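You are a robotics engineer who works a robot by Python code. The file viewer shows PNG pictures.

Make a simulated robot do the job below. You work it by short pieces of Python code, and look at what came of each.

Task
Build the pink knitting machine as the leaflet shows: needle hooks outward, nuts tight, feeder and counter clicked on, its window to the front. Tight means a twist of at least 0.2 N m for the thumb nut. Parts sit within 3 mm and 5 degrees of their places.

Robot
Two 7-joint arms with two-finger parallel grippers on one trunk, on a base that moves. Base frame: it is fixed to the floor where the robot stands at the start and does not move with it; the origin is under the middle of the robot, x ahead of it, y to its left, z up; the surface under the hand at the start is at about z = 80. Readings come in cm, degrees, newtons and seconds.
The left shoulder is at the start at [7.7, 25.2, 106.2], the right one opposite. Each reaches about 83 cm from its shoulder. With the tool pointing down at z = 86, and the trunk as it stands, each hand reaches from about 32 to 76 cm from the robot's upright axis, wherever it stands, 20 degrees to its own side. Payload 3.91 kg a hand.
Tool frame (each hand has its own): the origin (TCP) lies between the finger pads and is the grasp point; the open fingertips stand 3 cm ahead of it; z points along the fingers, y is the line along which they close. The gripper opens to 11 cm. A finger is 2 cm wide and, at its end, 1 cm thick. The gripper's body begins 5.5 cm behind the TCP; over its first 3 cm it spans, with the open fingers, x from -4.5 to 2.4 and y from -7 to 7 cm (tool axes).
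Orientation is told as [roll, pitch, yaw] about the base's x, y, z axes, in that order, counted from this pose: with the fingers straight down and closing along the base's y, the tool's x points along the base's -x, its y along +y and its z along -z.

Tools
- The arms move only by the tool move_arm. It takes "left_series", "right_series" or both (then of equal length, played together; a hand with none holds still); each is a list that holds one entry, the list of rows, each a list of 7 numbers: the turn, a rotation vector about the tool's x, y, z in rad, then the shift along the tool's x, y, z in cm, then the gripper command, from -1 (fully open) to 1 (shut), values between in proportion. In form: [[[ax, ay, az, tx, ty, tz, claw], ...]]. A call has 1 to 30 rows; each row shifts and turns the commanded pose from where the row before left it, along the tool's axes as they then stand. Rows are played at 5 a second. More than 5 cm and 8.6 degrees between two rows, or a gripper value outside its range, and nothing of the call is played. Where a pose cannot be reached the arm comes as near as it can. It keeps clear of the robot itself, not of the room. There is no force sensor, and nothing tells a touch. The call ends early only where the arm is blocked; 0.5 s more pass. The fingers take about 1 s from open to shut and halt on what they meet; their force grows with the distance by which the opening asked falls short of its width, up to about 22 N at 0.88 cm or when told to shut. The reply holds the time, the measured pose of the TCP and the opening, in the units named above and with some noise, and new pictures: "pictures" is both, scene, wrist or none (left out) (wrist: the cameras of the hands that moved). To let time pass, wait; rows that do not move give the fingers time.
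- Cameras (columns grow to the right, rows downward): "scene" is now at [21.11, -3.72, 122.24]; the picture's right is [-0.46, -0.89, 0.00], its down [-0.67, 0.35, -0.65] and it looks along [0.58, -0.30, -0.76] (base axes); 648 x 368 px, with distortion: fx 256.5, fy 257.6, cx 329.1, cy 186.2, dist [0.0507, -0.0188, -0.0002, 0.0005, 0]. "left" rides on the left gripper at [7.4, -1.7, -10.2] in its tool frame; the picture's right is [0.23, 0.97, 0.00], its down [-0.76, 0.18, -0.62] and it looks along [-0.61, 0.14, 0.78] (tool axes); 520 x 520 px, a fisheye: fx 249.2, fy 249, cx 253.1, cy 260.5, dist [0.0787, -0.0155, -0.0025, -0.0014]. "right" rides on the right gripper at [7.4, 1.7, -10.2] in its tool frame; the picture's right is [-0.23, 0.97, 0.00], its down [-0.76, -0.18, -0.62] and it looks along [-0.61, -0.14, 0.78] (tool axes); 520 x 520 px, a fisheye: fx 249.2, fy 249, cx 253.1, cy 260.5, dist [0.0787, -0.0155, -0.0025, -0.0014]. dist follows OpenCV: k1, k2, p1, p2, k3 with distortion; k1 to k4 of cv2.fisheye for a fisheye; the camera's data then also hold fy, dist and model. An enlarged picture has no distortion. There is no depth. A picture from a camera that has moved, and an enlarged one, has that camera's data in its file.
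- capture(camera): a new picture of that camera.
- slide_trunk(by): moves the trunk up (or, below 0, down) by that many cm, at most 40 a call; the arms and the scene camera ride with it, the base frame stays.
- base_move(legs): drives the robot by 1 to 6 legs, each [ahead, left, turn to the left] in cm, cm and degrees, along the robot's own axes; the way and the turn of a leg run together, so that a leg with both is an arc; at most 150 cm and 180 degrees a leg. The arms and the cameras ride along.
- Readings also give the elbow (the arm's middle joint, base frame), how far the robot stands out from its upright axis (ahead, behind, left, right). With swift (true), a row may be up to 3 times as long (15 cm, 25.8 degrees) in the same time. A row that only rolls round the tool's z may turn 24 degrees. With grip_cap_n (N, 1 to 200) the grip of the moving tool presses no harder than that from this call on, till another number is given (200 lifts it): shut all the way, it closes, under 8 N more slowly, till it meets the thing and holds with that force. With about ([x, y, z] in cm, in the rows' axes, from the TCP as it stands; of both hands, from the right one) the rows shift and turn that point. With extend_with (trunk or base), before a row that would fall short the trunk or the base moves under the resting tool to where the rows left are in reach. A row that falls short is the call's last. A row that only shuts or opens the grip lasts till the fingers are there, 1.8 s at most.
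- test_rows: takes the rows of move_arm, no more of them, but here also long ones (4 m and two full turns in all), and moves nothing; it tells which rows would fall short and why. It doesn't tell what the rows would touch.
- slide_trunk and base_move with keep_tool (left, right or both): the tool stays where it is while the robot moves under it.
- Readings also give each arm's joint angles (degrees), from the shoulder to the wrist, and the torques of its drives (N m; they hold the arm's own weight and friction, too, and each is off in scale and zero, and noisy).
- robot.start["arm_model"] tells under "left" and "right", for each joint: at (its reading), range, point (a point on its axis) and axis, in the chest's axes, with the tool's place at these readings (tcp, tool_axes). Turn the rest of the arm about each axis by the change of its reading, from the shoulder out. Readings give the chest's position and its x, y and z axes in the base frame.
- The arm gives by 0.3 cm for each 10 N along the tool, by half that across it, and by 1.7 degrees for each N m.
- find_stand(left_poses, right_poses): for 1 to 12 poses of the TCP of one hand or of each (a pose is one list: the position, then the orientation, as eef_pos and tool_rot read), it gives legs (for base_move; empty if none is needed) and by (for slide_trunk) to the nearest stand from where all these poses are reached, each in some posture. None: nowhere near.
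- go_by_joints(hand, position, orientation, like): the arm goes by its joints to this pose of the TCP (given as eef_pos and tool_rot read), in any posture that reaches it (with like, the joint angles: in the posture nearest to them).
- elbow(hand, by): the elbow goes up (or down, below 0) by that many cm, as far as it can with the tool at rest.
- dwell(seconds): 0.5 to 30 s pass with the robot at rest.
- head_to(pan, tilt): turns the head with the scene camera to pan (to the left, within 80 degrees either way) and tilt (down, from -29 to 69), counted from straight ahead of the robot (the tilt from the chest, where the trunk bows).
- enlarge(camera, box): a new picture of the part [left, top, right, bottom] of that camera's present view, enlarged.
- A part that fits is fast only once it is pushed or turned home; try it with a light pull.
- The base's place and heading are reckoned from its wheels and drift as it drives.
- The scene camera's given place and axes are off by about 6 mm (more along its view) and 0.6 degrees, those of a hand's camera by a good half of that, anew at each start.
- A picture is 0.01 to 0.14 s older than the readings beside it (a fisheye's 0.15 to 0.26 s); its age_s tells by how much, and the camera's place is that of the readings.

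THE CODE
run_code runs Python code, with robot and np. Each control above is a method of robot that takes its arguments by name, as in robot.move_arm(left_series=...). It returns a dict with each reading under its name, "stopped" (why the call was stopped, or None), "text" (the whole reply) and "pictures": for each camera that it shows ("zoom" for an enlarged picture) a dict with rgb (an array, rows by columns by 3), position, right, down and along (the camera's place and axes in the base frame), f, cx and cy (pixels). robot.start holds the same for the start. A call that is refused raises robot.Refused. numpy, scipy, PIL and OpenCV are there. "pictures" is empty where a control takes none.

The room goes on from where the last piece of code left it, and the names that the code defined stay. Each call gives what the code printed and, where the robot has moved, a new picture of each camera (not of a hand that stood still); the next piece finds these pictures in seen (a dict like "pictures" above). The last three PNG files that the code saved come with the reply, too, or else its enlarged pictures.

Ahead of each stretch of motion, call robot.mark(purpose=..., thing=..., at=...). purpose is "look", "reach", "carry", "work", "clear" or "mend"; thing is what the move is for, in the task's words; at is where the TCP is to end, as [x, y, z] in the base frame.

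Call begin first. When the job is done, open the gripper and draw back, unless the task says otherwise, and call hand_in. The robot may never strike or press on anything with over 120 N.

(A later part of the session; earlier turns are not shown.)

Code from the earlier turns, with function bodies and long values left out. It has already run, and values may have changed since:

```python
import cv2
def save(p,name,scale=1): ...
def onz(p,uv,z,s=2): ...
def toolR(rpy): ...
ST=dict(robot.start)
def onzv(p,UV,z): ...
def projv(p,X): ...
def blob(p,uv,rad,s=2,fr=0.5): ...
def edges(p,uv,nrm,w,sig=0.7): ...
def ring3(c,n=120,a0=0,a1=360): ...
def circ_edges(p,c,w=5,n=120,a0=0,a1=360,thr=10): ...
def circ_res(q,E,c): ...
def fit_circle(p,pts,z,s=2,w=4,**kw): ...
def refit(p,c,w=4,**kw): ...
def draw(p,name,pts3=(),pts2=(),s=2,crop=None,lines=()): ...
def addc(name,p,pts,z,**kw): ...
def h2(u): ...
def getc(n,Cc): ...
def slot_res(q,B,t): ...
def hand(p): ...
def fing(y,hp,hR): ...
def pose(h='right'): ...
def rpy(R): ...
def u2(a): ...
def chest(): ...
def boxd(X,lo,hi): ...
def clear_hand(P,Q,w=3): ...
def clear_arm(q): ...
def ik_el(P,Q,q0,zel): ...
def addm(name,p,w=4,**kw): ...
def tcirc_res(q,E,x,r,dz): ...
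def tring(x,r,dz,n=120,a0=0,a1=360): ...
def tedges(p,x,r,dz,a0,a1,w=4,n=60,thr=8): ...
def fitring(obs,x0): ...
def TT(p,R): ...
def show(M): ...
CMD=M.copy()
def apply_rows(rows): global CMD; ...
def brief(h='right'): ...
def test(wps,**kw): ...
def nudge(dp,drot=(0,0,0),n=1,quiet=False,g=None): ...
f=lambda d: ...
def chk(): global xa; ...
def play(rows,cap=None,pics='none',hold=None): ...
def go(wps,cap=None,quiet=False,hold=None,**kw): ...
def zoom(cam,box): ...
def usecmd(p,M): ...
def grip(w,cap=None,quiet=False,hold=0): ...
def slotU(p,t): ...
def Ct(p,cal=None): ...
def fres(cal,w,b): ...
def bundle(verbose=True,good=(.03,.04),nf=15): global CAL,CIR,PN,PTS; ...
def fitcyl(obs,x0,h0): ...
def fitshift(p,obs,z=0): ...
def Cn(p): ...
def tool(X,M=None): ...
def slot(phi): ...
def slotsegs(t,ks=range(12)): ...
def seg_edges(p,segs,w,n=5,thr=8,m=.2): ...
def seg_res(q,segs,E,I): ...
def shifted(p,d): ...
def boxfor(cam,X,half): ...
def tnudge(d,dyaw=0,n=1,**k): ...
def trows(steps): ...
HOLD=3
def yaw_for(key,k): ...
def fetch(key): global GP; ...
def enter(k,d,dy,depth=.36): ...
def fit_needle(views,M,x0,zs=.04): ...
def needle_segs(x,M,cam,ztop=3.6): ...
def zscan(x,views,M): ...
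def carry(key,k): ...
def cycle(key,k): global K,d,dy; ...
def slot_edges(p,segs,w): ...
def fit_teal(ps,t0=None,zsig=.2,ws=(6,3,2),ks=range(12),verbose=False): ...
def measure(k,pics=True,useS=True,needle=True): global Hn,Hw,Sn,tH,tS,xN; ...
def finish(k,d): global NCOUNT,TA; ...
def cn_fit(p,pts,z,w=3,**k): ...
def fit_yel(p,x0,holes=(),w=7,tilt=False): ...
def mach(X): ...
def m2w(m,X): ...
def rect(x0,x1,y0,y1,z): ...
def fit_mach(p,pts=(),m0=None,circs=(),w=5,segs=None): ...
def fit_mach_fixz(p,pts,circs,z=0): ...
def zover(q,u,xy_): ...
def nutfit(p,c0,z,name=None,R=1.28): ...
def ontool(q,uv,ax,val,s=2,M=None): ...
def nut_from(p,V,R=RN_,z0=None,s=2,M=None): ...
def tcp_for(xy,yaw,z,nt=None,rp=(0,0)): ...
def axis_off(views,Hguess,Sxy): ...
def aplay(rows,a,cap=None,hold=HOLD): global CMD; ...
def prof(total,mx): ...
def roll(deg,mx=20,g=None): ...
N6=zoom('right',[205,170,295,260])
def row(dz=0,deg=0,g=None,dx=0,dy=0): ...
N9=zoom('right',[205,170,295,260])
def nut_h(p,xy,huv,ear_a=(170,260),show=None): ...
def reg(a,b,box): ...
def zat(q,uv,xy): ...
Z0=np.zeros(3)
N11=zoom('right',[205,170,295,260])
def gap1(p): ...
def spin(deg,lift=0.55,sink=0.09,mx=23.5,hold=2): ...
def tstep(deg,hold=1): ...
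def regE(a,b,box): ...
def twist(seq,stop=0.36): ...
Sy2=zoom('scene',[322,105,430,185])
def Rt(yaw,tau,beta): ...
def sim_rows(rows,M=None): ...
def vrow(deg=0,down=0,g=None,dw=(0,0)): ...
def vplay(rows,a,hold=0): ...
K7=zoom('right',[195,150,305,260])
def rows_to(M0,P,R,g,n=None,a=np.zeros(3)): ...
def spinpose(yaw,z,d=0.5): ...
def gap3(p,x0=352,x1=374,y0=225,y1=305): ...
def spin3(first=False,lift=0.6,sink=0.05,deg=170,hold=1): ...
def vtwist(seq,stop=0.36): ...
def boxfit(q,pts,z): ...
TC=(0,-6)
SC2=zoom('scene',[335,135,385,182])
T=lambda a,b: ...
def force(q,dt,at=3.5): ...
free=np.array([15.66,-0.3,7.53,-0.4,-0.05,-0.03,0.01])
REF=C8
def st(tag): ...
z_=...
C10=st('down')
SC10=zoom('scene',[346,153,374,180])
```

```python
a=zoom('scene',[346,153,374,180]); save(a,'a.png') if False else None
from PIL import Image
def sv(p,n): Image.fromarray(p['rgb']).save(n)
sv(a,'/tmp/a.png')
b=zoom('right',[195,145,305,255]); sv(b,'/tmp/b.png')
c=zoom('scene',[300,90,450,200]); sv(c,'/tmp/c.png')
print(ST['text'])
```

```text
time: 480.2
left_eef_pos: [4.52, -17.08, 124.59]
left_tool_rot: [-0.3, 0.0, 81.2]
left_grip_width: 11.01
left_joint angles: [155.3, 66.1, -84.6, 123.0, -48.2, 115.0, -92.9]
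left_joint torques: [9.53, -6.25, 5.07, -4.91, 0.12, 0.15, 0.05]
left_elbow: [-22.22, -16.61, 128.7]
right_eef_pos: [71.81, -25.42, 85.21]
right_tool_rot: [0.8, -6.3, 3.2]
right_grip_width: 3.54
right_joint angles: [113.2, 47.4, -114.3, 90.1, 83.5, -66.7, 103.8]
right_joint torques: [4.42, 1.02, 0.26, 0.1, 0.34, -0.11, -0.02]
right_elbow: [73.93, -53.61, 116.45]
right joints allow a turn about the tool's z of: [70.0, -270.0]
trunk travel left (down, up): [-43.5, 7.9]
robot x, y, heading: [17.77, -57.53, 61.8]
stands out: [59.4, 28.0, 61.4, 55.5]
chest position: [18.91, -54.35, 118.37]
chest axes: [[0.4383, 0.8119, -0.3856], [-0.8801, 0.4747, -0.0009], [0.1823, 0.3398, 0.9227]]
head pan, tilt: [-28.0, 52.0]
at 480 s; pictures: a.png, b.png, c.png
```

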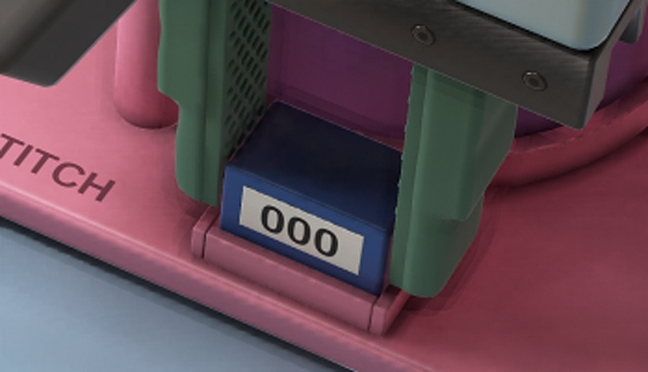

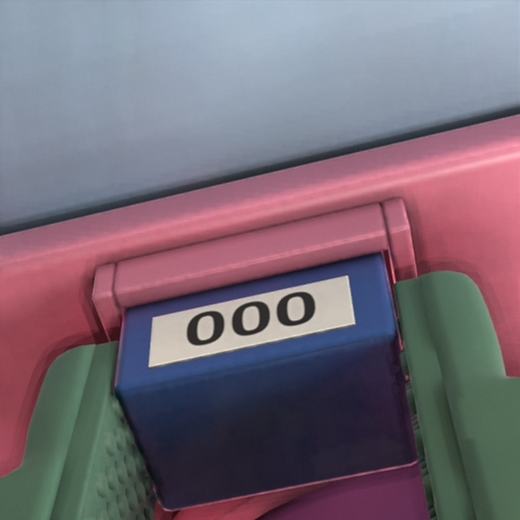

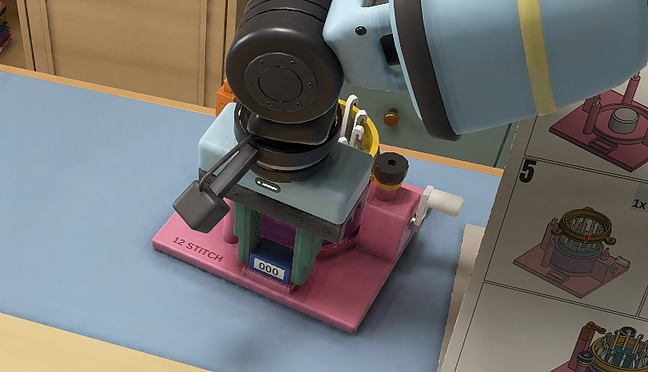

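```python
s=robot.capture(camera='scene')['pictures']['scene']; sv(s,'/tmp/s.png')
import glob,os
print(sorted(glob.glob('/tmp/*.png'))[:200]); print(os.getcwd(), sorted(glob.glob('*.png')))
c=zoom('scene',[400,130,560,290]); sv(c,'/tmp/c.png')
```

```text
['/tmp/a.png', '/tmp/b.png', '/tmp/c.png', '/tmp/s.png']
/workdir/runs/start0 ['a.png', 'b.png', 'c.png']
at 480 s; pictures: s.png, c.png
```

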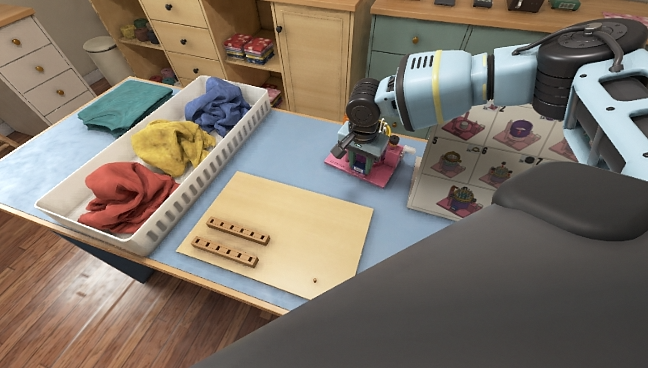

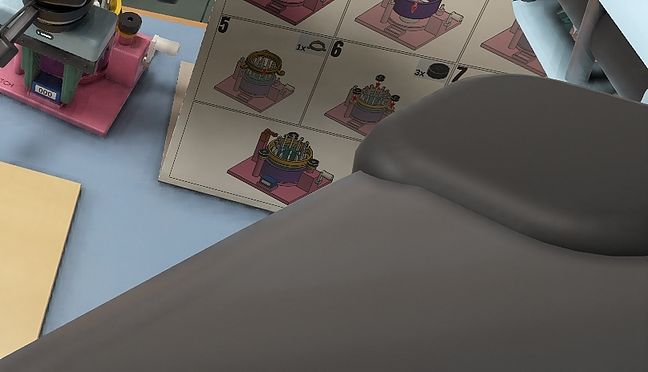

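```python
c=zoom('scene',[436,180,486,220]); sv(c,'/tmp/c.png')
im=Image.fromarray(c['rgb']); print(im.size)
x=np.clip((c['rgb'].astype(float)/255)**0.7*255*1.3,0,255).astype(np.uint8)
Image.fromarray(x).resize((1296,736),Image.LANCZOS).save('/tmp/d.png')
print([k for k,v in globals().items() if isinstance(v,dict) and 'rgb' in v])
```

```text
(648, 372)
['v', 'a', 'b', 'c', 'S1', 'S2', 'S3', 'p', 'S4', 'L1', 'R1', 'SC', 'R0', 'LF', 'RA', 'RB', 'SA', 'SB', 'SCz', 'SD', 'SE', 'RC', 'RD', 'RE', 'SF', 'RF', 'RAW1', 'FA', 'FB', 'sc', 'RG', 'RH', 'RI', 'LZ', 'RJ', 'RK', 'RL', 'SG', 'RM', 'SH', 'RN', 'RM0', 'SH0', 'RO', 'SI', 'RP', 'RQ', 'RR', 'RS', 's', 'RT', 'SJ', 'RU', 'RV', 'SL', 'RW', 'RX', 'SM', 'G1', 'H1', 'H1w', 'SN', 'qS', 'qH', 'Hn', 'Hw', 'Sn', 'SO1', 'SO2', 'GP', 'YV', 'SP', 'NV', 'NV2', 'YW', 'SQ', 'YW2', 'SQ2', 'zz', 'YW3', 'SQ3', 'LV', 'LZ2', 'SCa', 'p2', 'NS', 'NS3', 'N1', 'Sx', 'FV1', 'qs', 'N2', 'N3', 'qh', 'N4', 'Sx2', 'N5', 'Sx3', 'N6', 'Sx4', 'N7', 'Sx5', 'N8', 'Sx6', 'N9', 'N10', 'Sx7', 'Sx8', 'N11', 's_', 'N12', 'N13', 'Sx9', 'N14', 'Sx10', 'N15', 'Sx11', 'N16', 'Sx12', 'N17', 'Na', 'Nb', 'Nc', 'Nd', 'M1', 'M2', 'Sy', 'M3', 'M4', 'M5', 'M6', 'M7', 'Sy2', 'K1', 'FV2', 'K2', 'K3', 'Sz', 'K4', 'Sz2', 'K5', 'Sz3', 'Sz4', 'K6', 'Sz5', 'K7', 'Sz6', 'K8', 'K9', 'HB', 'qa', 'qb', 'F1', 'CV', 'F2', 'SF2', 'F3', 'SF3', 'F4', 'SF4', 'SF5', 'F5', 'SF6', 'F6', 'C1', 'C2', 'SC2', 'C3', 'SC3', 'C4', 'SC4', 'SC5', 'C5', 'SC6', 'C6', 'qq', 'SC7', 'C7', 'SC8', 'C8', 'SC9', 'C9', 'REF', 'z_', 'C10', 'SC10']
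at 480 s; pictures: c.png, d.png
```

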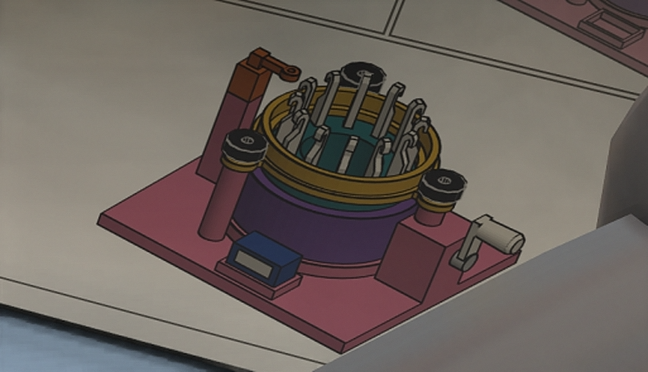

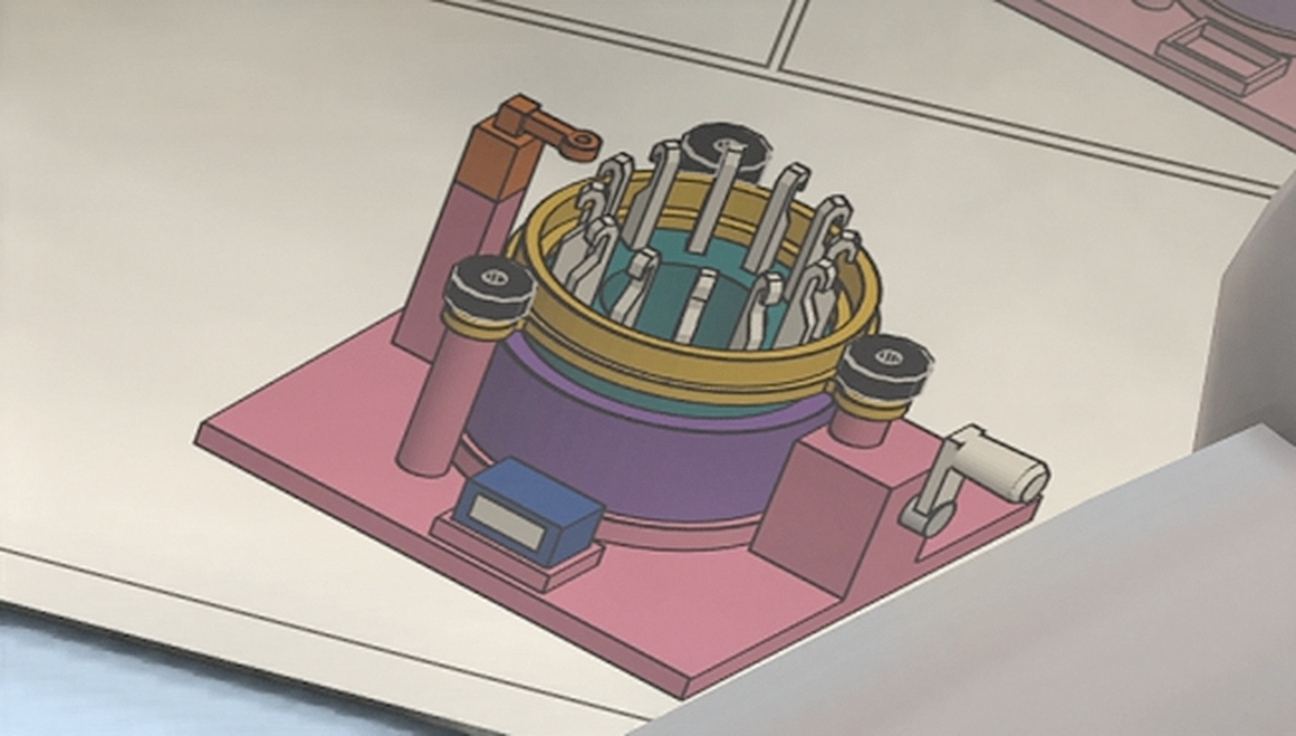

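```python
robot.mark(purpose='work',thing='counter (light pull to try the click)',at=[71.86,-25.5,85.5])
REF=zoom('right',[195,145,305,255]); st('loaded')
vplay([vrow(0,-0.45,dw=(0,0.13)),vrow(0,-0.45,dw=(0,0.13)),vrow(0,-0.35,dw=(0,0.1))],Z0,hold=1)
z1=st('eased'); sv(z1,'/tmp/a.png'); brief()
```

```text
loaded cmd z 83.84 read z 85.27 F [  0.8  -0.5 -22.9] rim shift px [ 0. -0.]
eased cmd z 85.09 read z 85.34 F [ 0.8 -0.8 -2.5] rim shift px [2.87 5.91]
t 481.0 pos [ 71.925 -25.501  85.338] rpy [ 0.44 -5.91  3.17] err [0.068 0.018 0.245] [0.43 0.11 0.11] w 3.49 q [113.3, 47.4, -113.9, 90.0, 83.9, -67.3, 103.5] elz 116.45 tq [14.32, 1.21, 6.44, -0.42, -0.12, -0.23, 0.03]
at 481 s; pictures: scene, a.png
```

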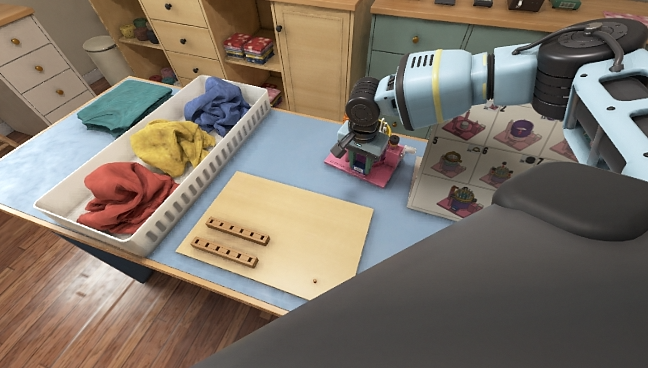

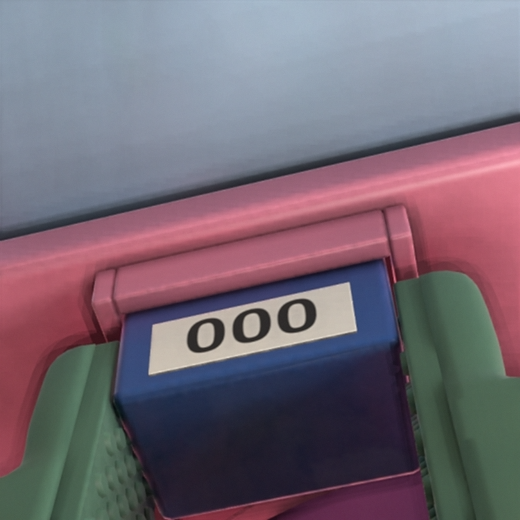

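```python
REF=z1
vplay([vrow(0,-0.35,dw=(0,0.03))],Z0,hold=1)
z2=st('pull'); sv(z2,'/tmp/b.png'); brief()
print('counter shift',reg(REF,z2,(130,290,380,400)))
```

```text
pull cmd z 85.44 read z 85.55 F [ 0.  -0.9  0.7] rim shift px [-0.9  -9.14]
t 481.6 pos [ 71.954 -25.426  85.55 ] rpy [ 0.22 -6.01  3.18] err [0.097 0.062 0.107] [ 0.22 -0.    0.1 ] w 3.49 q [113.4, 47.3, -113.8, 90.1, 84.1, -67.7, 103.5] elz 116.73 tq [16.07, 0.12, 7.3, -0.44, 0.0, -0.22, -0.02] 
counter shift [ 0.004 -0.036]
at 482 s; pictures: scene, b.png
```

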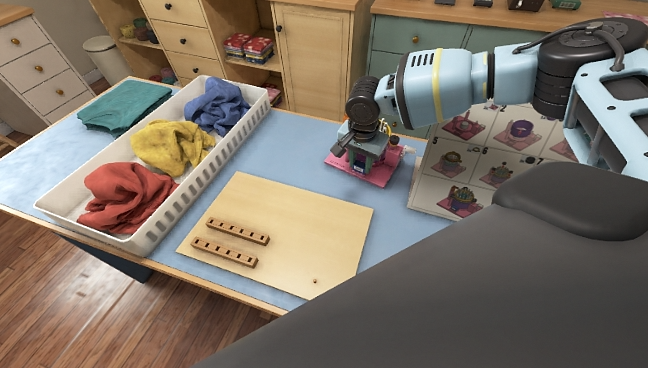

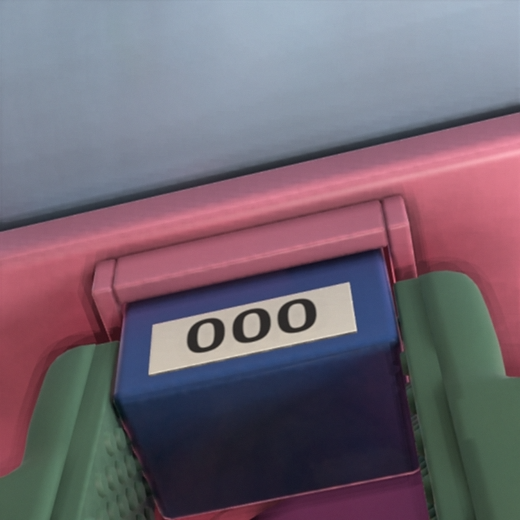

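```python
print(TC, Z0, HOLD)
sc_=zoom('scene',[346,153,374,180]); sv(sc_,'/tmp/a.png')
```

```text
(0, -6) [0. 0. 0.] 3
at 482 s; pictures: a.png
```

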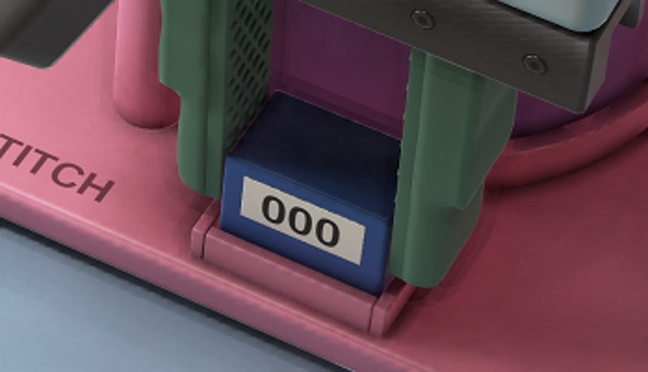

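```python
tip=np.array([72.08,-25.46,84.4]); RP=(0,-2)
Pp=tip-toolR([RP[0],RP[1],3.1])[:,2]*3; print(Pp)
robot.mark(purpose='reach',thing='top of the counter, to press it home',at=[float(x) for x in Pp])
rows=[vrow(0,0.25),vrow(0,0,g=4.1)]
vplay(rows,Z0,hold=1)
brief()
z3=zoom('right',[195,145,305,255]); sv(z3,'/tmp/a.png')
sc3=zoom('scene',[346,153,374,180]); sv(sc3,'/tmp/b.png')
```

```text
[ 71.975 -25.466  87.398]
t 482.5 pos [ 71.849 -25.444  85.318] rpy [ 0.2  -5.93  3.1 ] err [-0.008  0.045  0.125] [0.19 0.08 0.02] w 4.1 q [113.2, 47.3, -113.8, 89.8, 84.0, -67.5, 103.4] elz 116.22 tq [15.43, -0.52, 7.31, -0.09, -0.09, -0.02, 0.02]
at 483 s; pictures: scene, right, a.png, b.png
```

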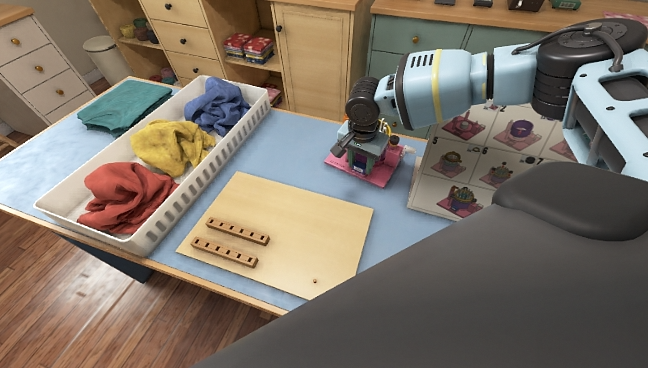

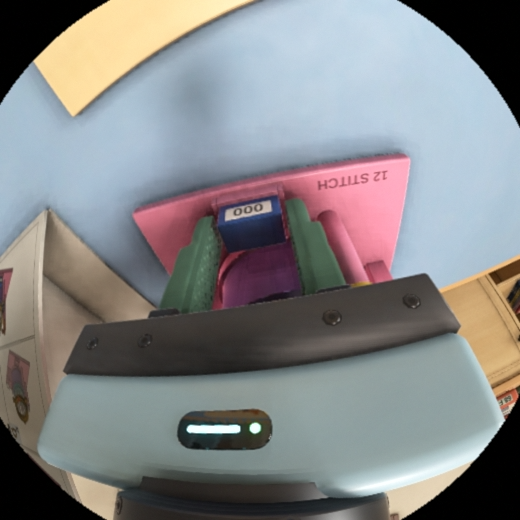

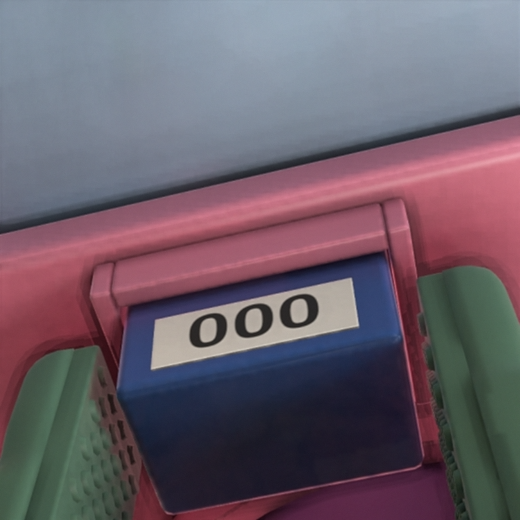

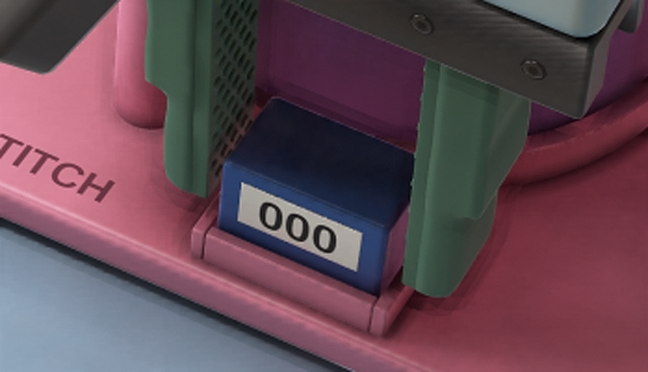

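```python
p0=CMD[:3,3].copy()
go([dict(p=[p0[0]-0.05,p0[1],87.4],yaw=3.1,rp=TC,g=4.1,v=1.2,stop=True),dict(p=Pp,yaw=3.1,rp=RP,g=0,v=0.3)],hold=2)
free=np.array(ST['right_joint torques'])
z4=zoom('right',[195,145,305,255]); sv(z4,'/tmp/a.png')
sc4=zoom('scene',[346,148,374,180]); sv(sc4,'/tmp/b.png')
```

```text
t 485.0 pos [ 72.064 -25.408  87.564] rpy [ 0.07 -2.16  3.12] err [0.088 0.058 0.165] [ 0.08 -0.16  0.02] w 0.0 q [114.7, 48.4, -112.7, 88.9, 89.7, -69.2, 99.1] elz 117.51 tq [15.98, 0.19, 7.48, -0.13, -0.05, -0.05, 0.02]
at 485 s; pictures: scene, right, a.png, b.png
```

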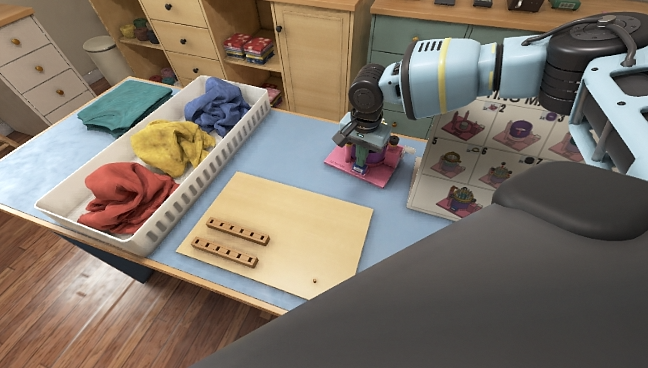

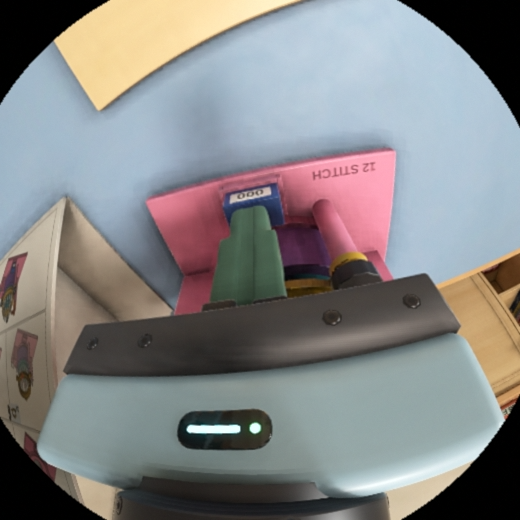

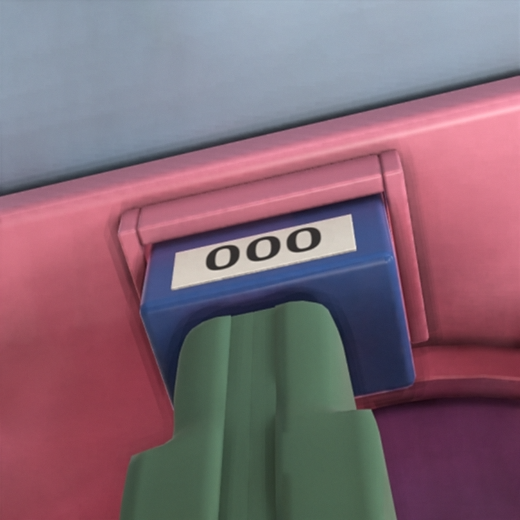

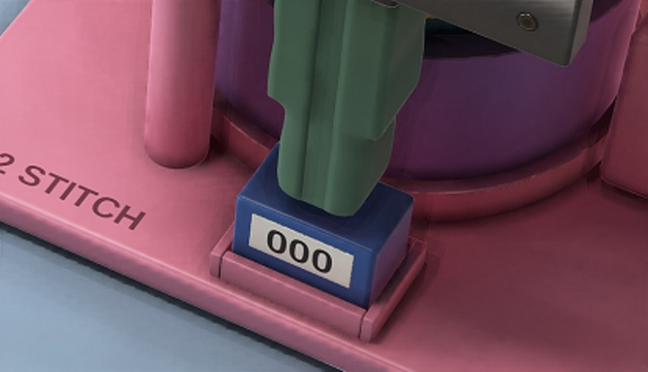

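```python
robot.mark(purpose='work',thing='counter (press it home)',at=[72.05,-25.42,86.8])
S0=sc4
def st2(tag):
    s_=zoom('scene',[346,148,374,180])
    F=force(ST['right_joint angles'],np.array(ST['right_joint torques'])-free,at=3.0)[0]
    a=reg(S0,s_,(255,225,345,280)); b=reg(S0,s_,(20,150,200,250))
    print(tag,'cmd',CMD[:3,3].round(2),'read',pose()[0],'F',F,'window px',a.round(2),'base px',b.round(2),'rel',(a-b).round(2)); return s_
vplay([vrow(0,0.5),vrow(0,0.4,dw=(0,-0.06)),vrow(0,0.45,dw=(0,-0.1))],Z0,hold=1)
s5=st2('p1'); sv(s5,'/tmp/a.png'); brief()
sv(zoom('right',[195,145,305,255]),'/tmp/b.png')
```

```text
p1 cmd [ 71.98 -25.63  86.05] read [ 72.082 -25.56   86.768] F [ -0.6   1.6 -13.5] window px [-1.86  0.13] base px [-1.58  0.14] rel [-0.28 -0.02]
t 485.9 pos [ 72.082 -25.56   86.768] rpy [ 0.39 -2.12  3.06] err [0.106 0.065 0.72 ] [ 0.39 -0.1  -0.03] w 0.0 q [113.7, 48.2, -112.5, 88.4, 89.1, -68.4, 99.1] elz 116.71 tq [9.25, -1.04, 4.04, 0.05, 0.12, 0.3, -0.02]
at 486 s; pictures: scene, right, a.png, b.png
```

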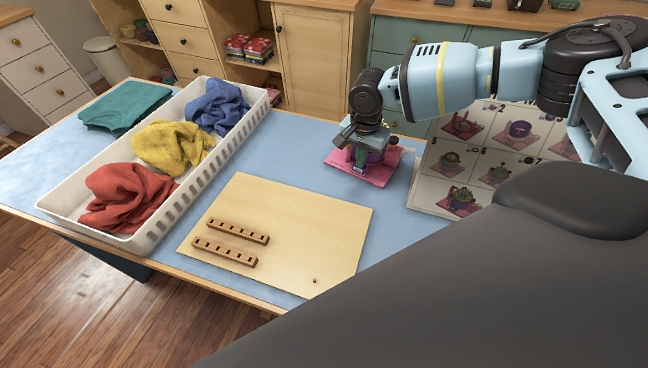

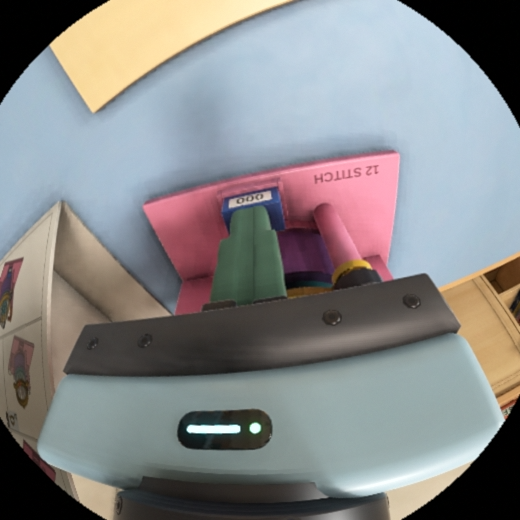

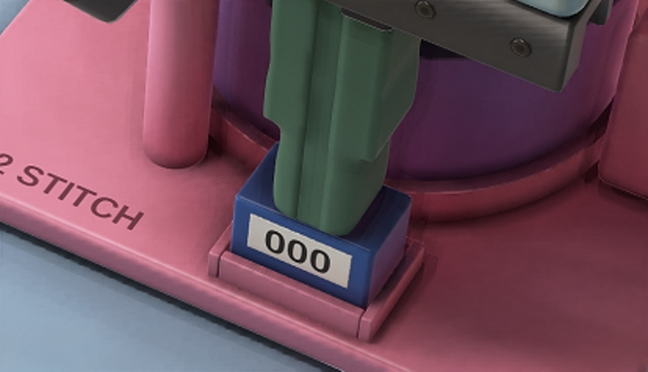

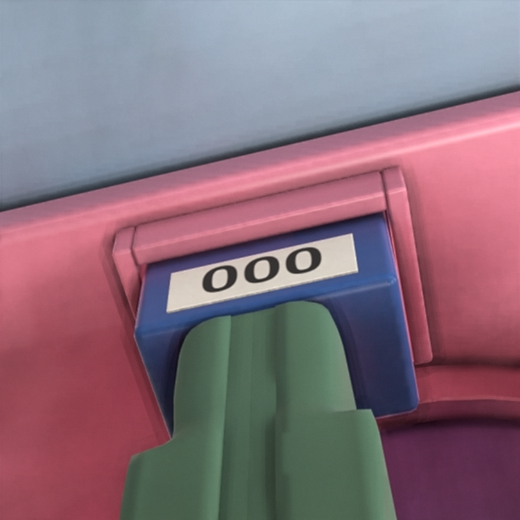

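```python
vplay([vrow(0,0.5,dw=(0,-0.07)),vrow(0,0.5,dw=(0,-0.07))],Z0,hold=1)
s6=st2('p2'); sv(s6,'/tmp/a.png'); brief()
sv(zoom('right',[195,145,305,255]),'/tmp/b.png')
```

```text
p2 cmd [ 71.98 -25.77  85.05] read [ 72.066 -25.641  86.78 ] F [ -2.3   3.7 -29.5] window px [-4.21 -0.74] base px [-3.25 -0.31] rel [-0.95 -0.43]
t 486.6 pos [ 72.066 -25.641  86.78 ] rpy [ 0.45 -2.15  3.04] err [0.09  0.124 1.732] [ 0.46 -0.12 -0.04] w 0.0 q [113.4, 48.1, -112.2, 88.1, 89.0, -68.3, 98.9] elz 117.15 tq [2.62, -3.21, -0.47, 1.3, 0.46, 0.82, 0.05]
at 487 s; pictures: scene, a.png, b.png
```

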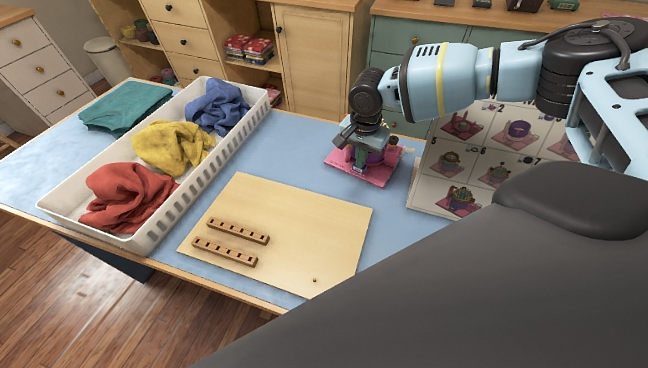

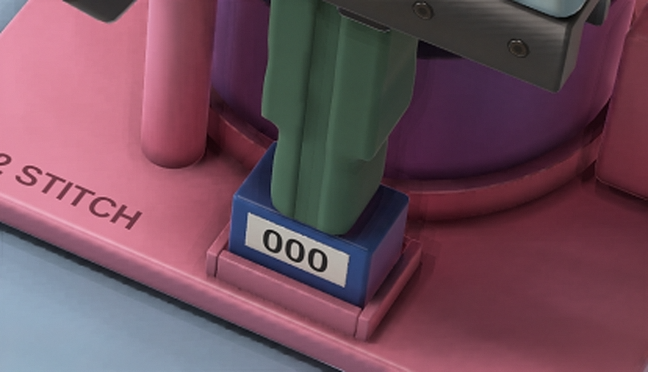

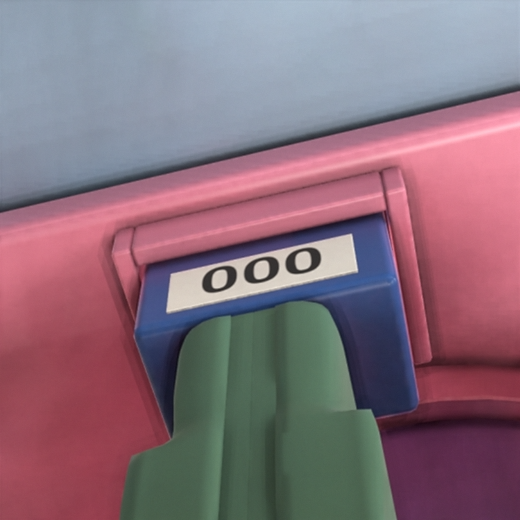

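```python
n7=zoom('scene',[346,153,374,180])
def rel(A,B):
    w=reg(A,B,(250,195,350,265)); b1=reg(A,B,(0,150,150,260)); b2=reg(A,B,(195,235,385,335))
    return w.round(2),b1.round(2),b2.round(2)
print('loaded pinch -> free',rel(a,sc3)); print('free -> now',rel(sc3,n7)); print('pinch -> now',rel(a,n7))
crop=lambda p:np.array(Image.fromarray(p['rgb'][130:350,170:440]).resize((540,440),Image.BICUBIC))
Image.fromarray(np.hstack([crop(a),crop(sc3),crop(n7)])).save('/tmp/a.png')
```

```text
loaded pinch -> free (array([-1.62, -3.28], dtype=float32), array([-0.86,  0.45], dtype=float32), array([-1.56, -1.84], dtype=float32))
free -> now (array([6.62, 7.35], dtype=float32), array([-5.85,  1.79], dtype=float32), array([-7.79,  0.73], dtype=float32))
pinch -> now (array([4.91, 4.12], dtype=float32), array([-6.72,  2.24], dtype=float32), array([2.43, 4.3 ], dtype=float32))
at 487 s; pictures: a.png
```

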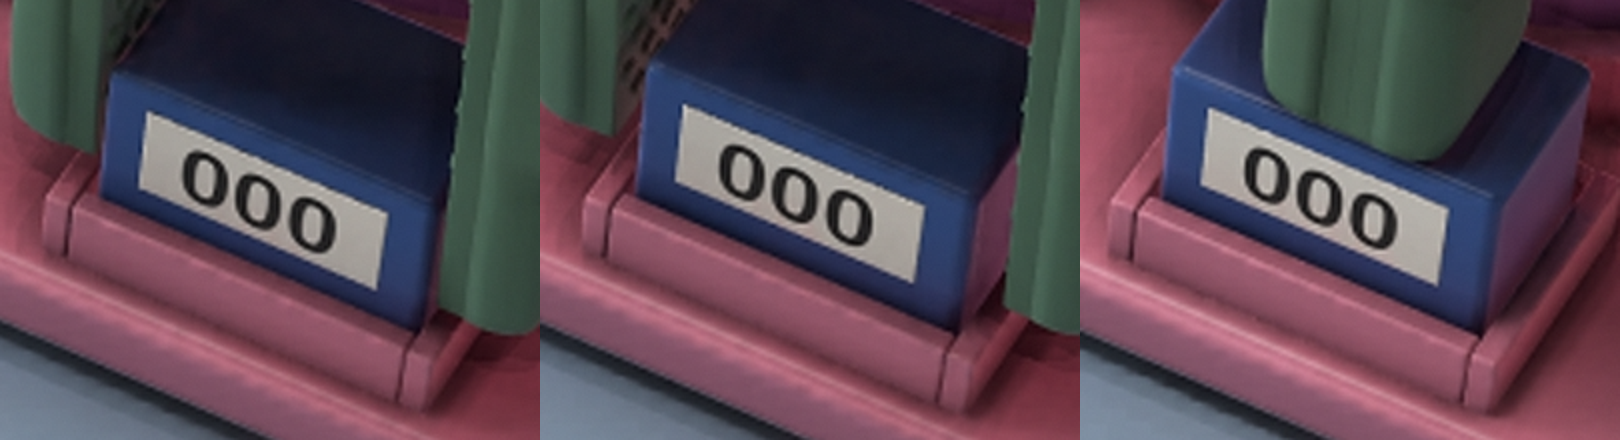

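```python
vplay([vrow(0,0.55,dw=(0.02,-0.11)),vrow(0,0.55,dw=(0.02,-0.11))],Z0,hold=1)
s7=st2('p3'); sv(s7,'/tmp/a.png'); brief()
h7=zoom('right',[195,145,305,255]); sv(h7,'/tmp/b.png')
```

```text
p3 cmd [ 72.02 -25.99  83.95] read [ 72.08  -25.734  86.737] F [ -0.9   4.8 -48.9] window px [-4.24 -1.52] base px [-2.76 -0.82] rel [-1.48 -0.7 ]
t 487.3 pos [ 72.08  -25.734  86.737] rpy [ 0.87 -2.06  3.14] err [0.064 0.252 2.789] [ 0.87 -0.02  0.07] w 0.0 q [112.9, 48.4, -111.8, 87.8, 89.0, -68.0, 98.5] elz 116.86 tq [-6.44, -3.09, -6.37, 1.04, 0.29, 0.89, 0.0]
at 487 s; pictures: scene, a.png, b.png
```

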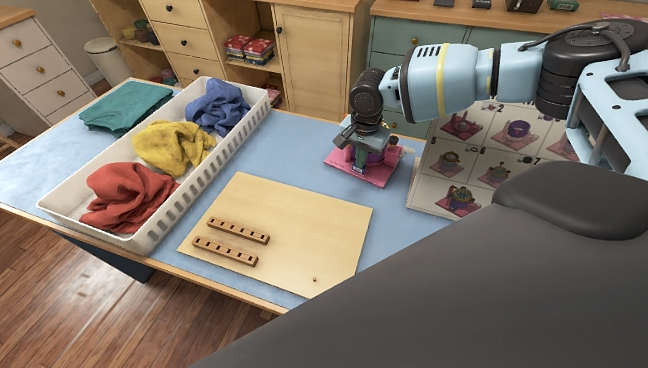

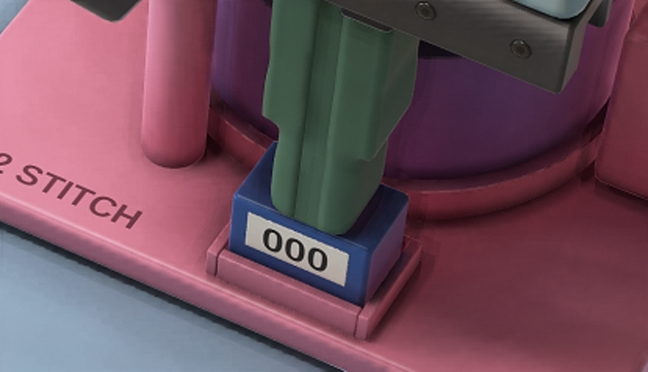

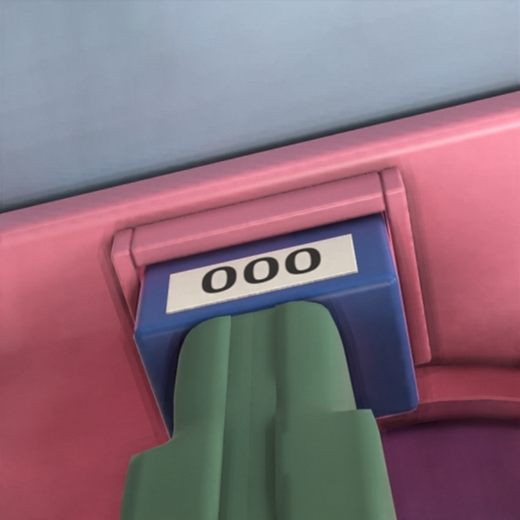

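```python
def th(p,w=520,h=400):
    im=Image.fromarray(p['rgb']); im.thumbnail((w,h)); o=Image.new('RGB',(w,h)); o.paste(im,(0,0)); return np.array(o)
names=['CV','C1','C2','SC2','C3','SC3','C4','SC4','C5','SC5','C6','SC6']
ims=[th(globals()[n]) for n in names]
Image.fromarray(np.vstack([np.hstack(ims[0:3]),np.hstack(ims[3:6])])).save('/tmp/a.png')
Image.fromarray(np.vstack([np.hstack(ims[6:9]),np.hstack(ims[9:12])])).save('/tmp/b.png')
```

```text
at 487 s; pictures: a.png, b.png
```

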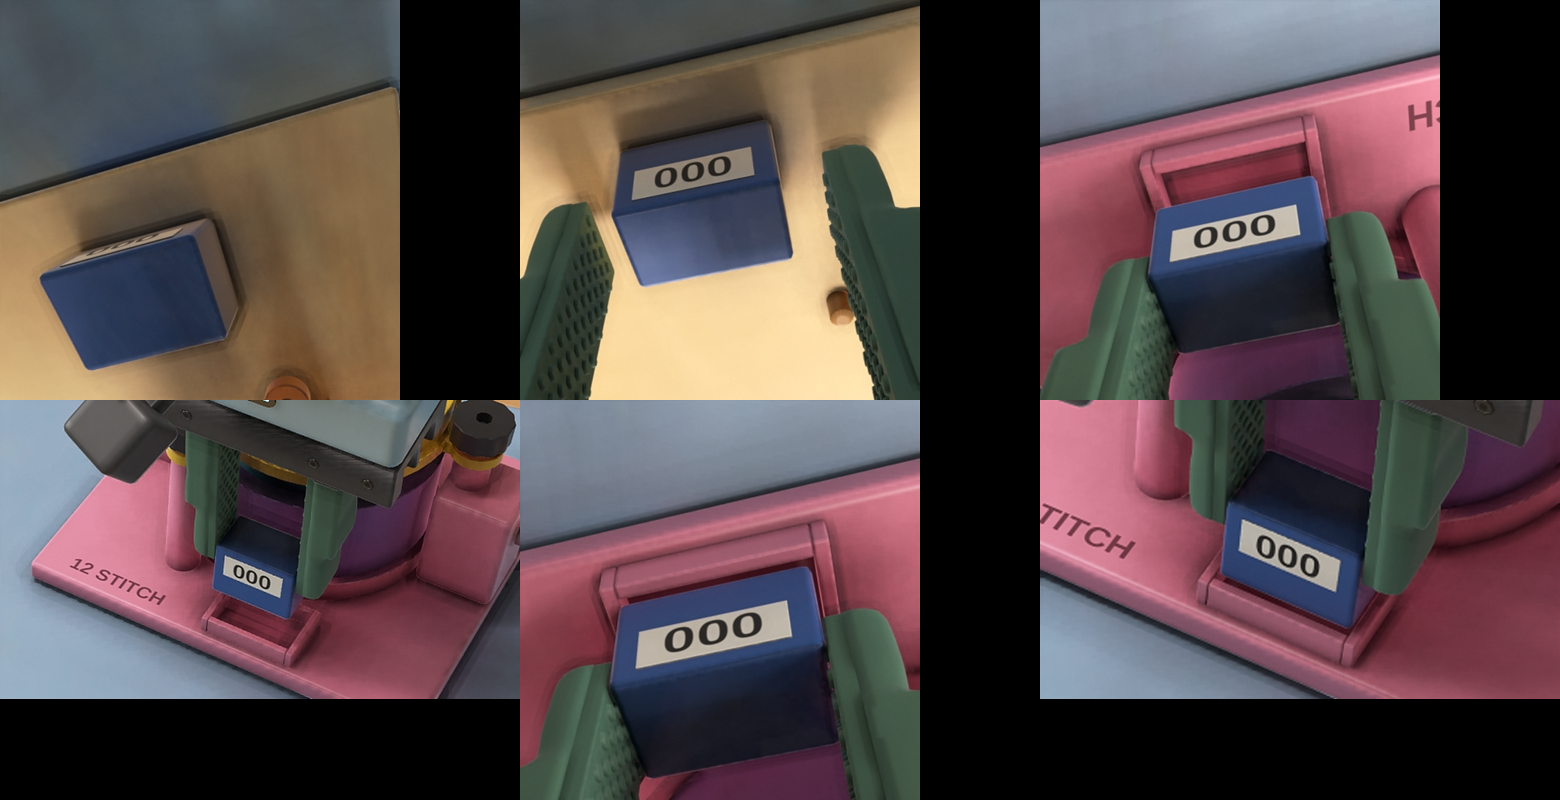

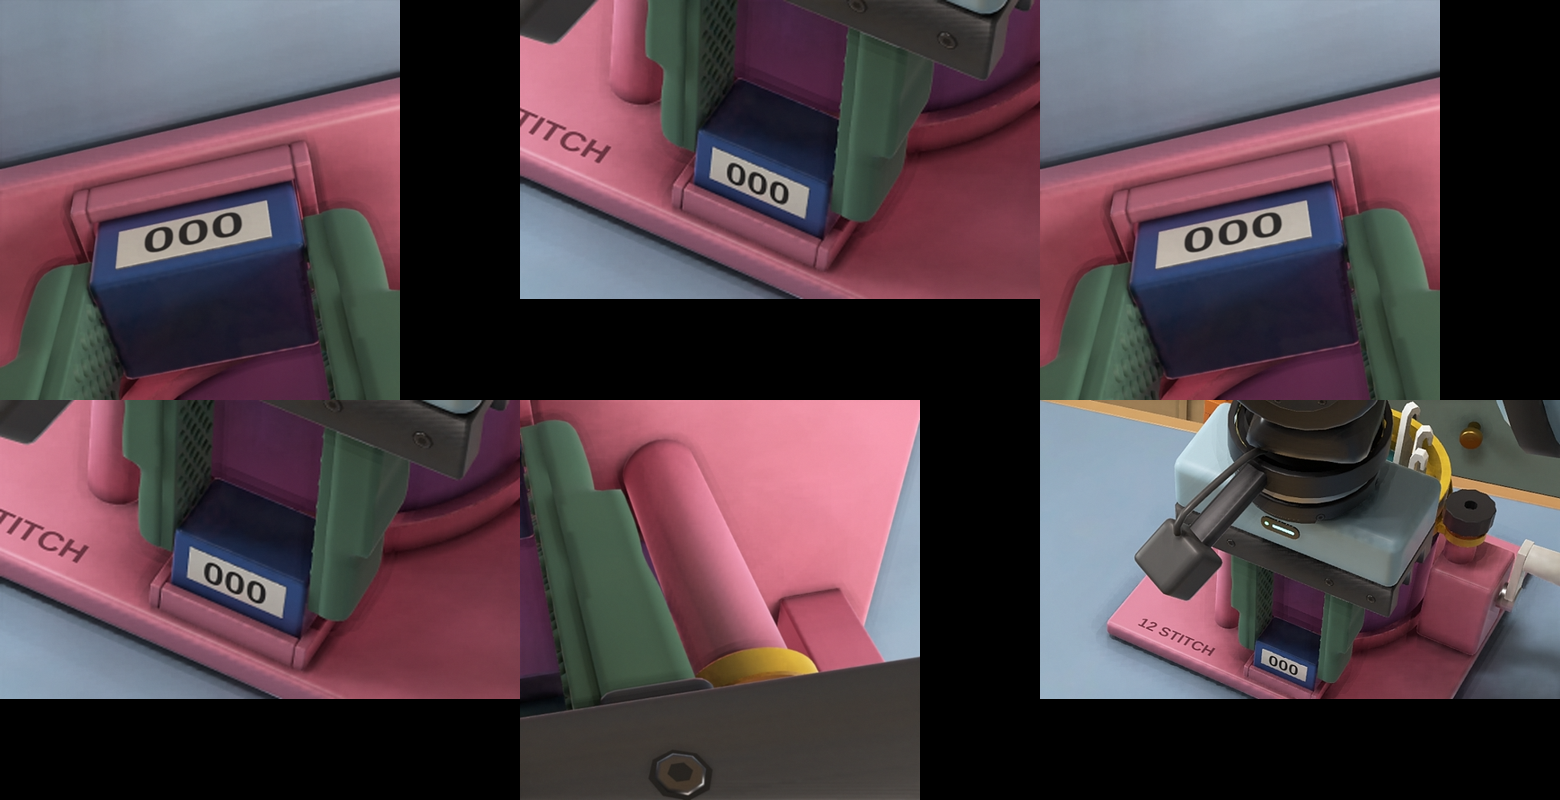

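```python
robot.mark(purpose='reach',thing='counter (to try the click with a light pull)',at=[71.85,-25.47,85.55])
go([dict(p=[71.98,-25.47,86.7],yaw=3.1,rp=RP,g=0,v=1.2,b=0.2),dict(p=[71.95,-25.47,87.3],yaw=3.1,rp=RP,g=0,v=1.2,stop=True),
    dict(p=[71.82,-25.47,87.35],yaw=3.1,rp=TC,g=4.1,v=0.15)],hold=1)
z8=zoom('right',[195,145,305,255]); sv(z8,'/tmp/a.png')
s8=zoom('scene',[346,148,374,180]); sv(s8,'/tmp/b.png')
print(reg(S0,s8,(255,225,345,280)),reg(S0,s8,(20,150,200,250)))
```

```text
t 491.9 pos [ 71.85  -25.637  87.503] rpy [ 0.03 -5.8   3.22] err [ 0.03  -0.167  0.153] [0.02 0.21 0.12] w 4.07 q [116.5, 48.2, -114.4, 91.8, 85.6, -69.4, 103.4] elz 117.66 tq [15.18, -1.36, 7.56, -0.56, -0.06, -0.02, 0.02] 
[ 4.475 -3.773] [ 3.145 -3.952]
at 492 s; pictures: scene, right, left, a.png, b.png
```

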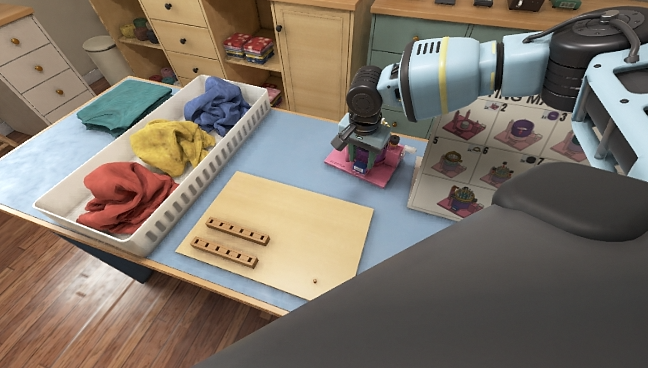

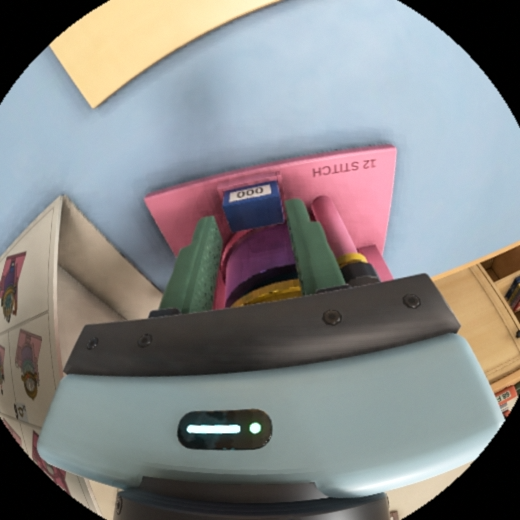

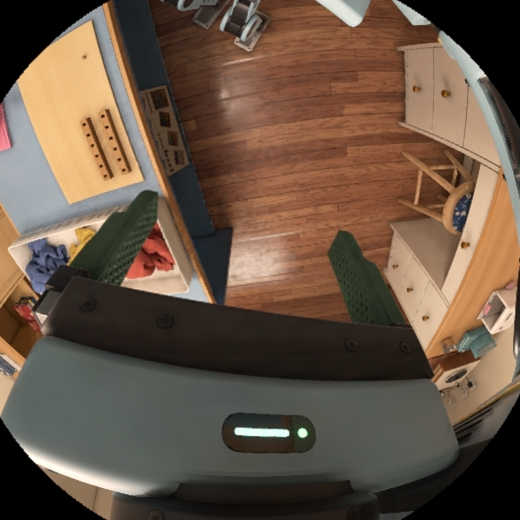

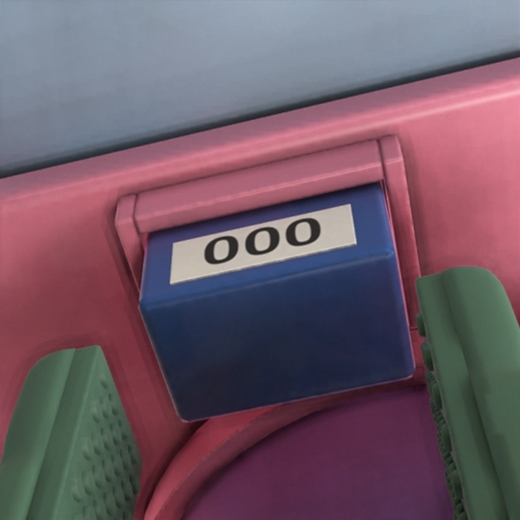

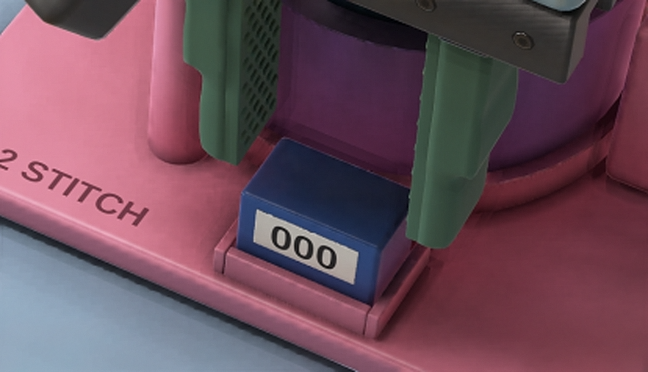

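```python
for p,pts,dz in ((z3,[(119,390),(400,333),(425,465),(165,513)],0.125),(z8,[(140,300),(397,257),(414,373),(182,421)],0.153)):
    X=np.array([onz(p,uv,83.75-dz,s=1) for uv in pts]); print(X.round(2), X.mean(0).round(3), p['cmd'][:3,3].round(2), np.linalg.norm(X[1]-X[0]).round(2), np.linalg.norm(X[3]-X[2]).round(2))
print(ST['trunk travel left (down, up)'],ST['chest position'])
```

```text
[[ 70.76 -27.25  83.62]
 [ 70.59 -23.76  83.62]
 [ 72.7  -23.63  83.62]
 [ 72.88 -27.2   83.62]] [ 71.733 -25.458  83.625] [ 71.86 -25.49  85.19] 3.5 3.57
[[ 70.83 -27.14  83.6 ]
 [ 70.83 -23.58  83.6 ]
 [ 72.77 -23.51  83.6 ]
 [ 72.99 -27.06  83.6 ]] [ 71.853 -25.32   83.597] [ 71.82 -25.47  87.35] 3.56 3.55
[-43.5, 7.9] [19.24, -54.08, 118.2]
at 492 s; pictures: none, as the robot has not moved
```

```python
go([dict(p=[71.86,-25.39,85.55],yaw=3.1,rp=TC,g=4.1,v=1.2)],hold=1)
free=np.array(ST['right_joint torques'])
z9=zoom('right',[195,145,305,255]); sv(z9,'/tmp/a.png')
```

```text
t 492.7 pos [ 72.041 -25.535  85.57 ] rpy [ 0.1  -5.86  3.28] err [ 0.181 -0.145  0.02 ] [0.09 0.15 0.19] w 4.07 q [114.2, 47.3, -114.4, 90.0, 84.6, -67.6, 103.2] elz 116.43 tq [15.58, -0.36, 7.22, -0.03, -0.12, 0.01, 0.05]
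at 493 s; pictures: scene, right, a.png
```

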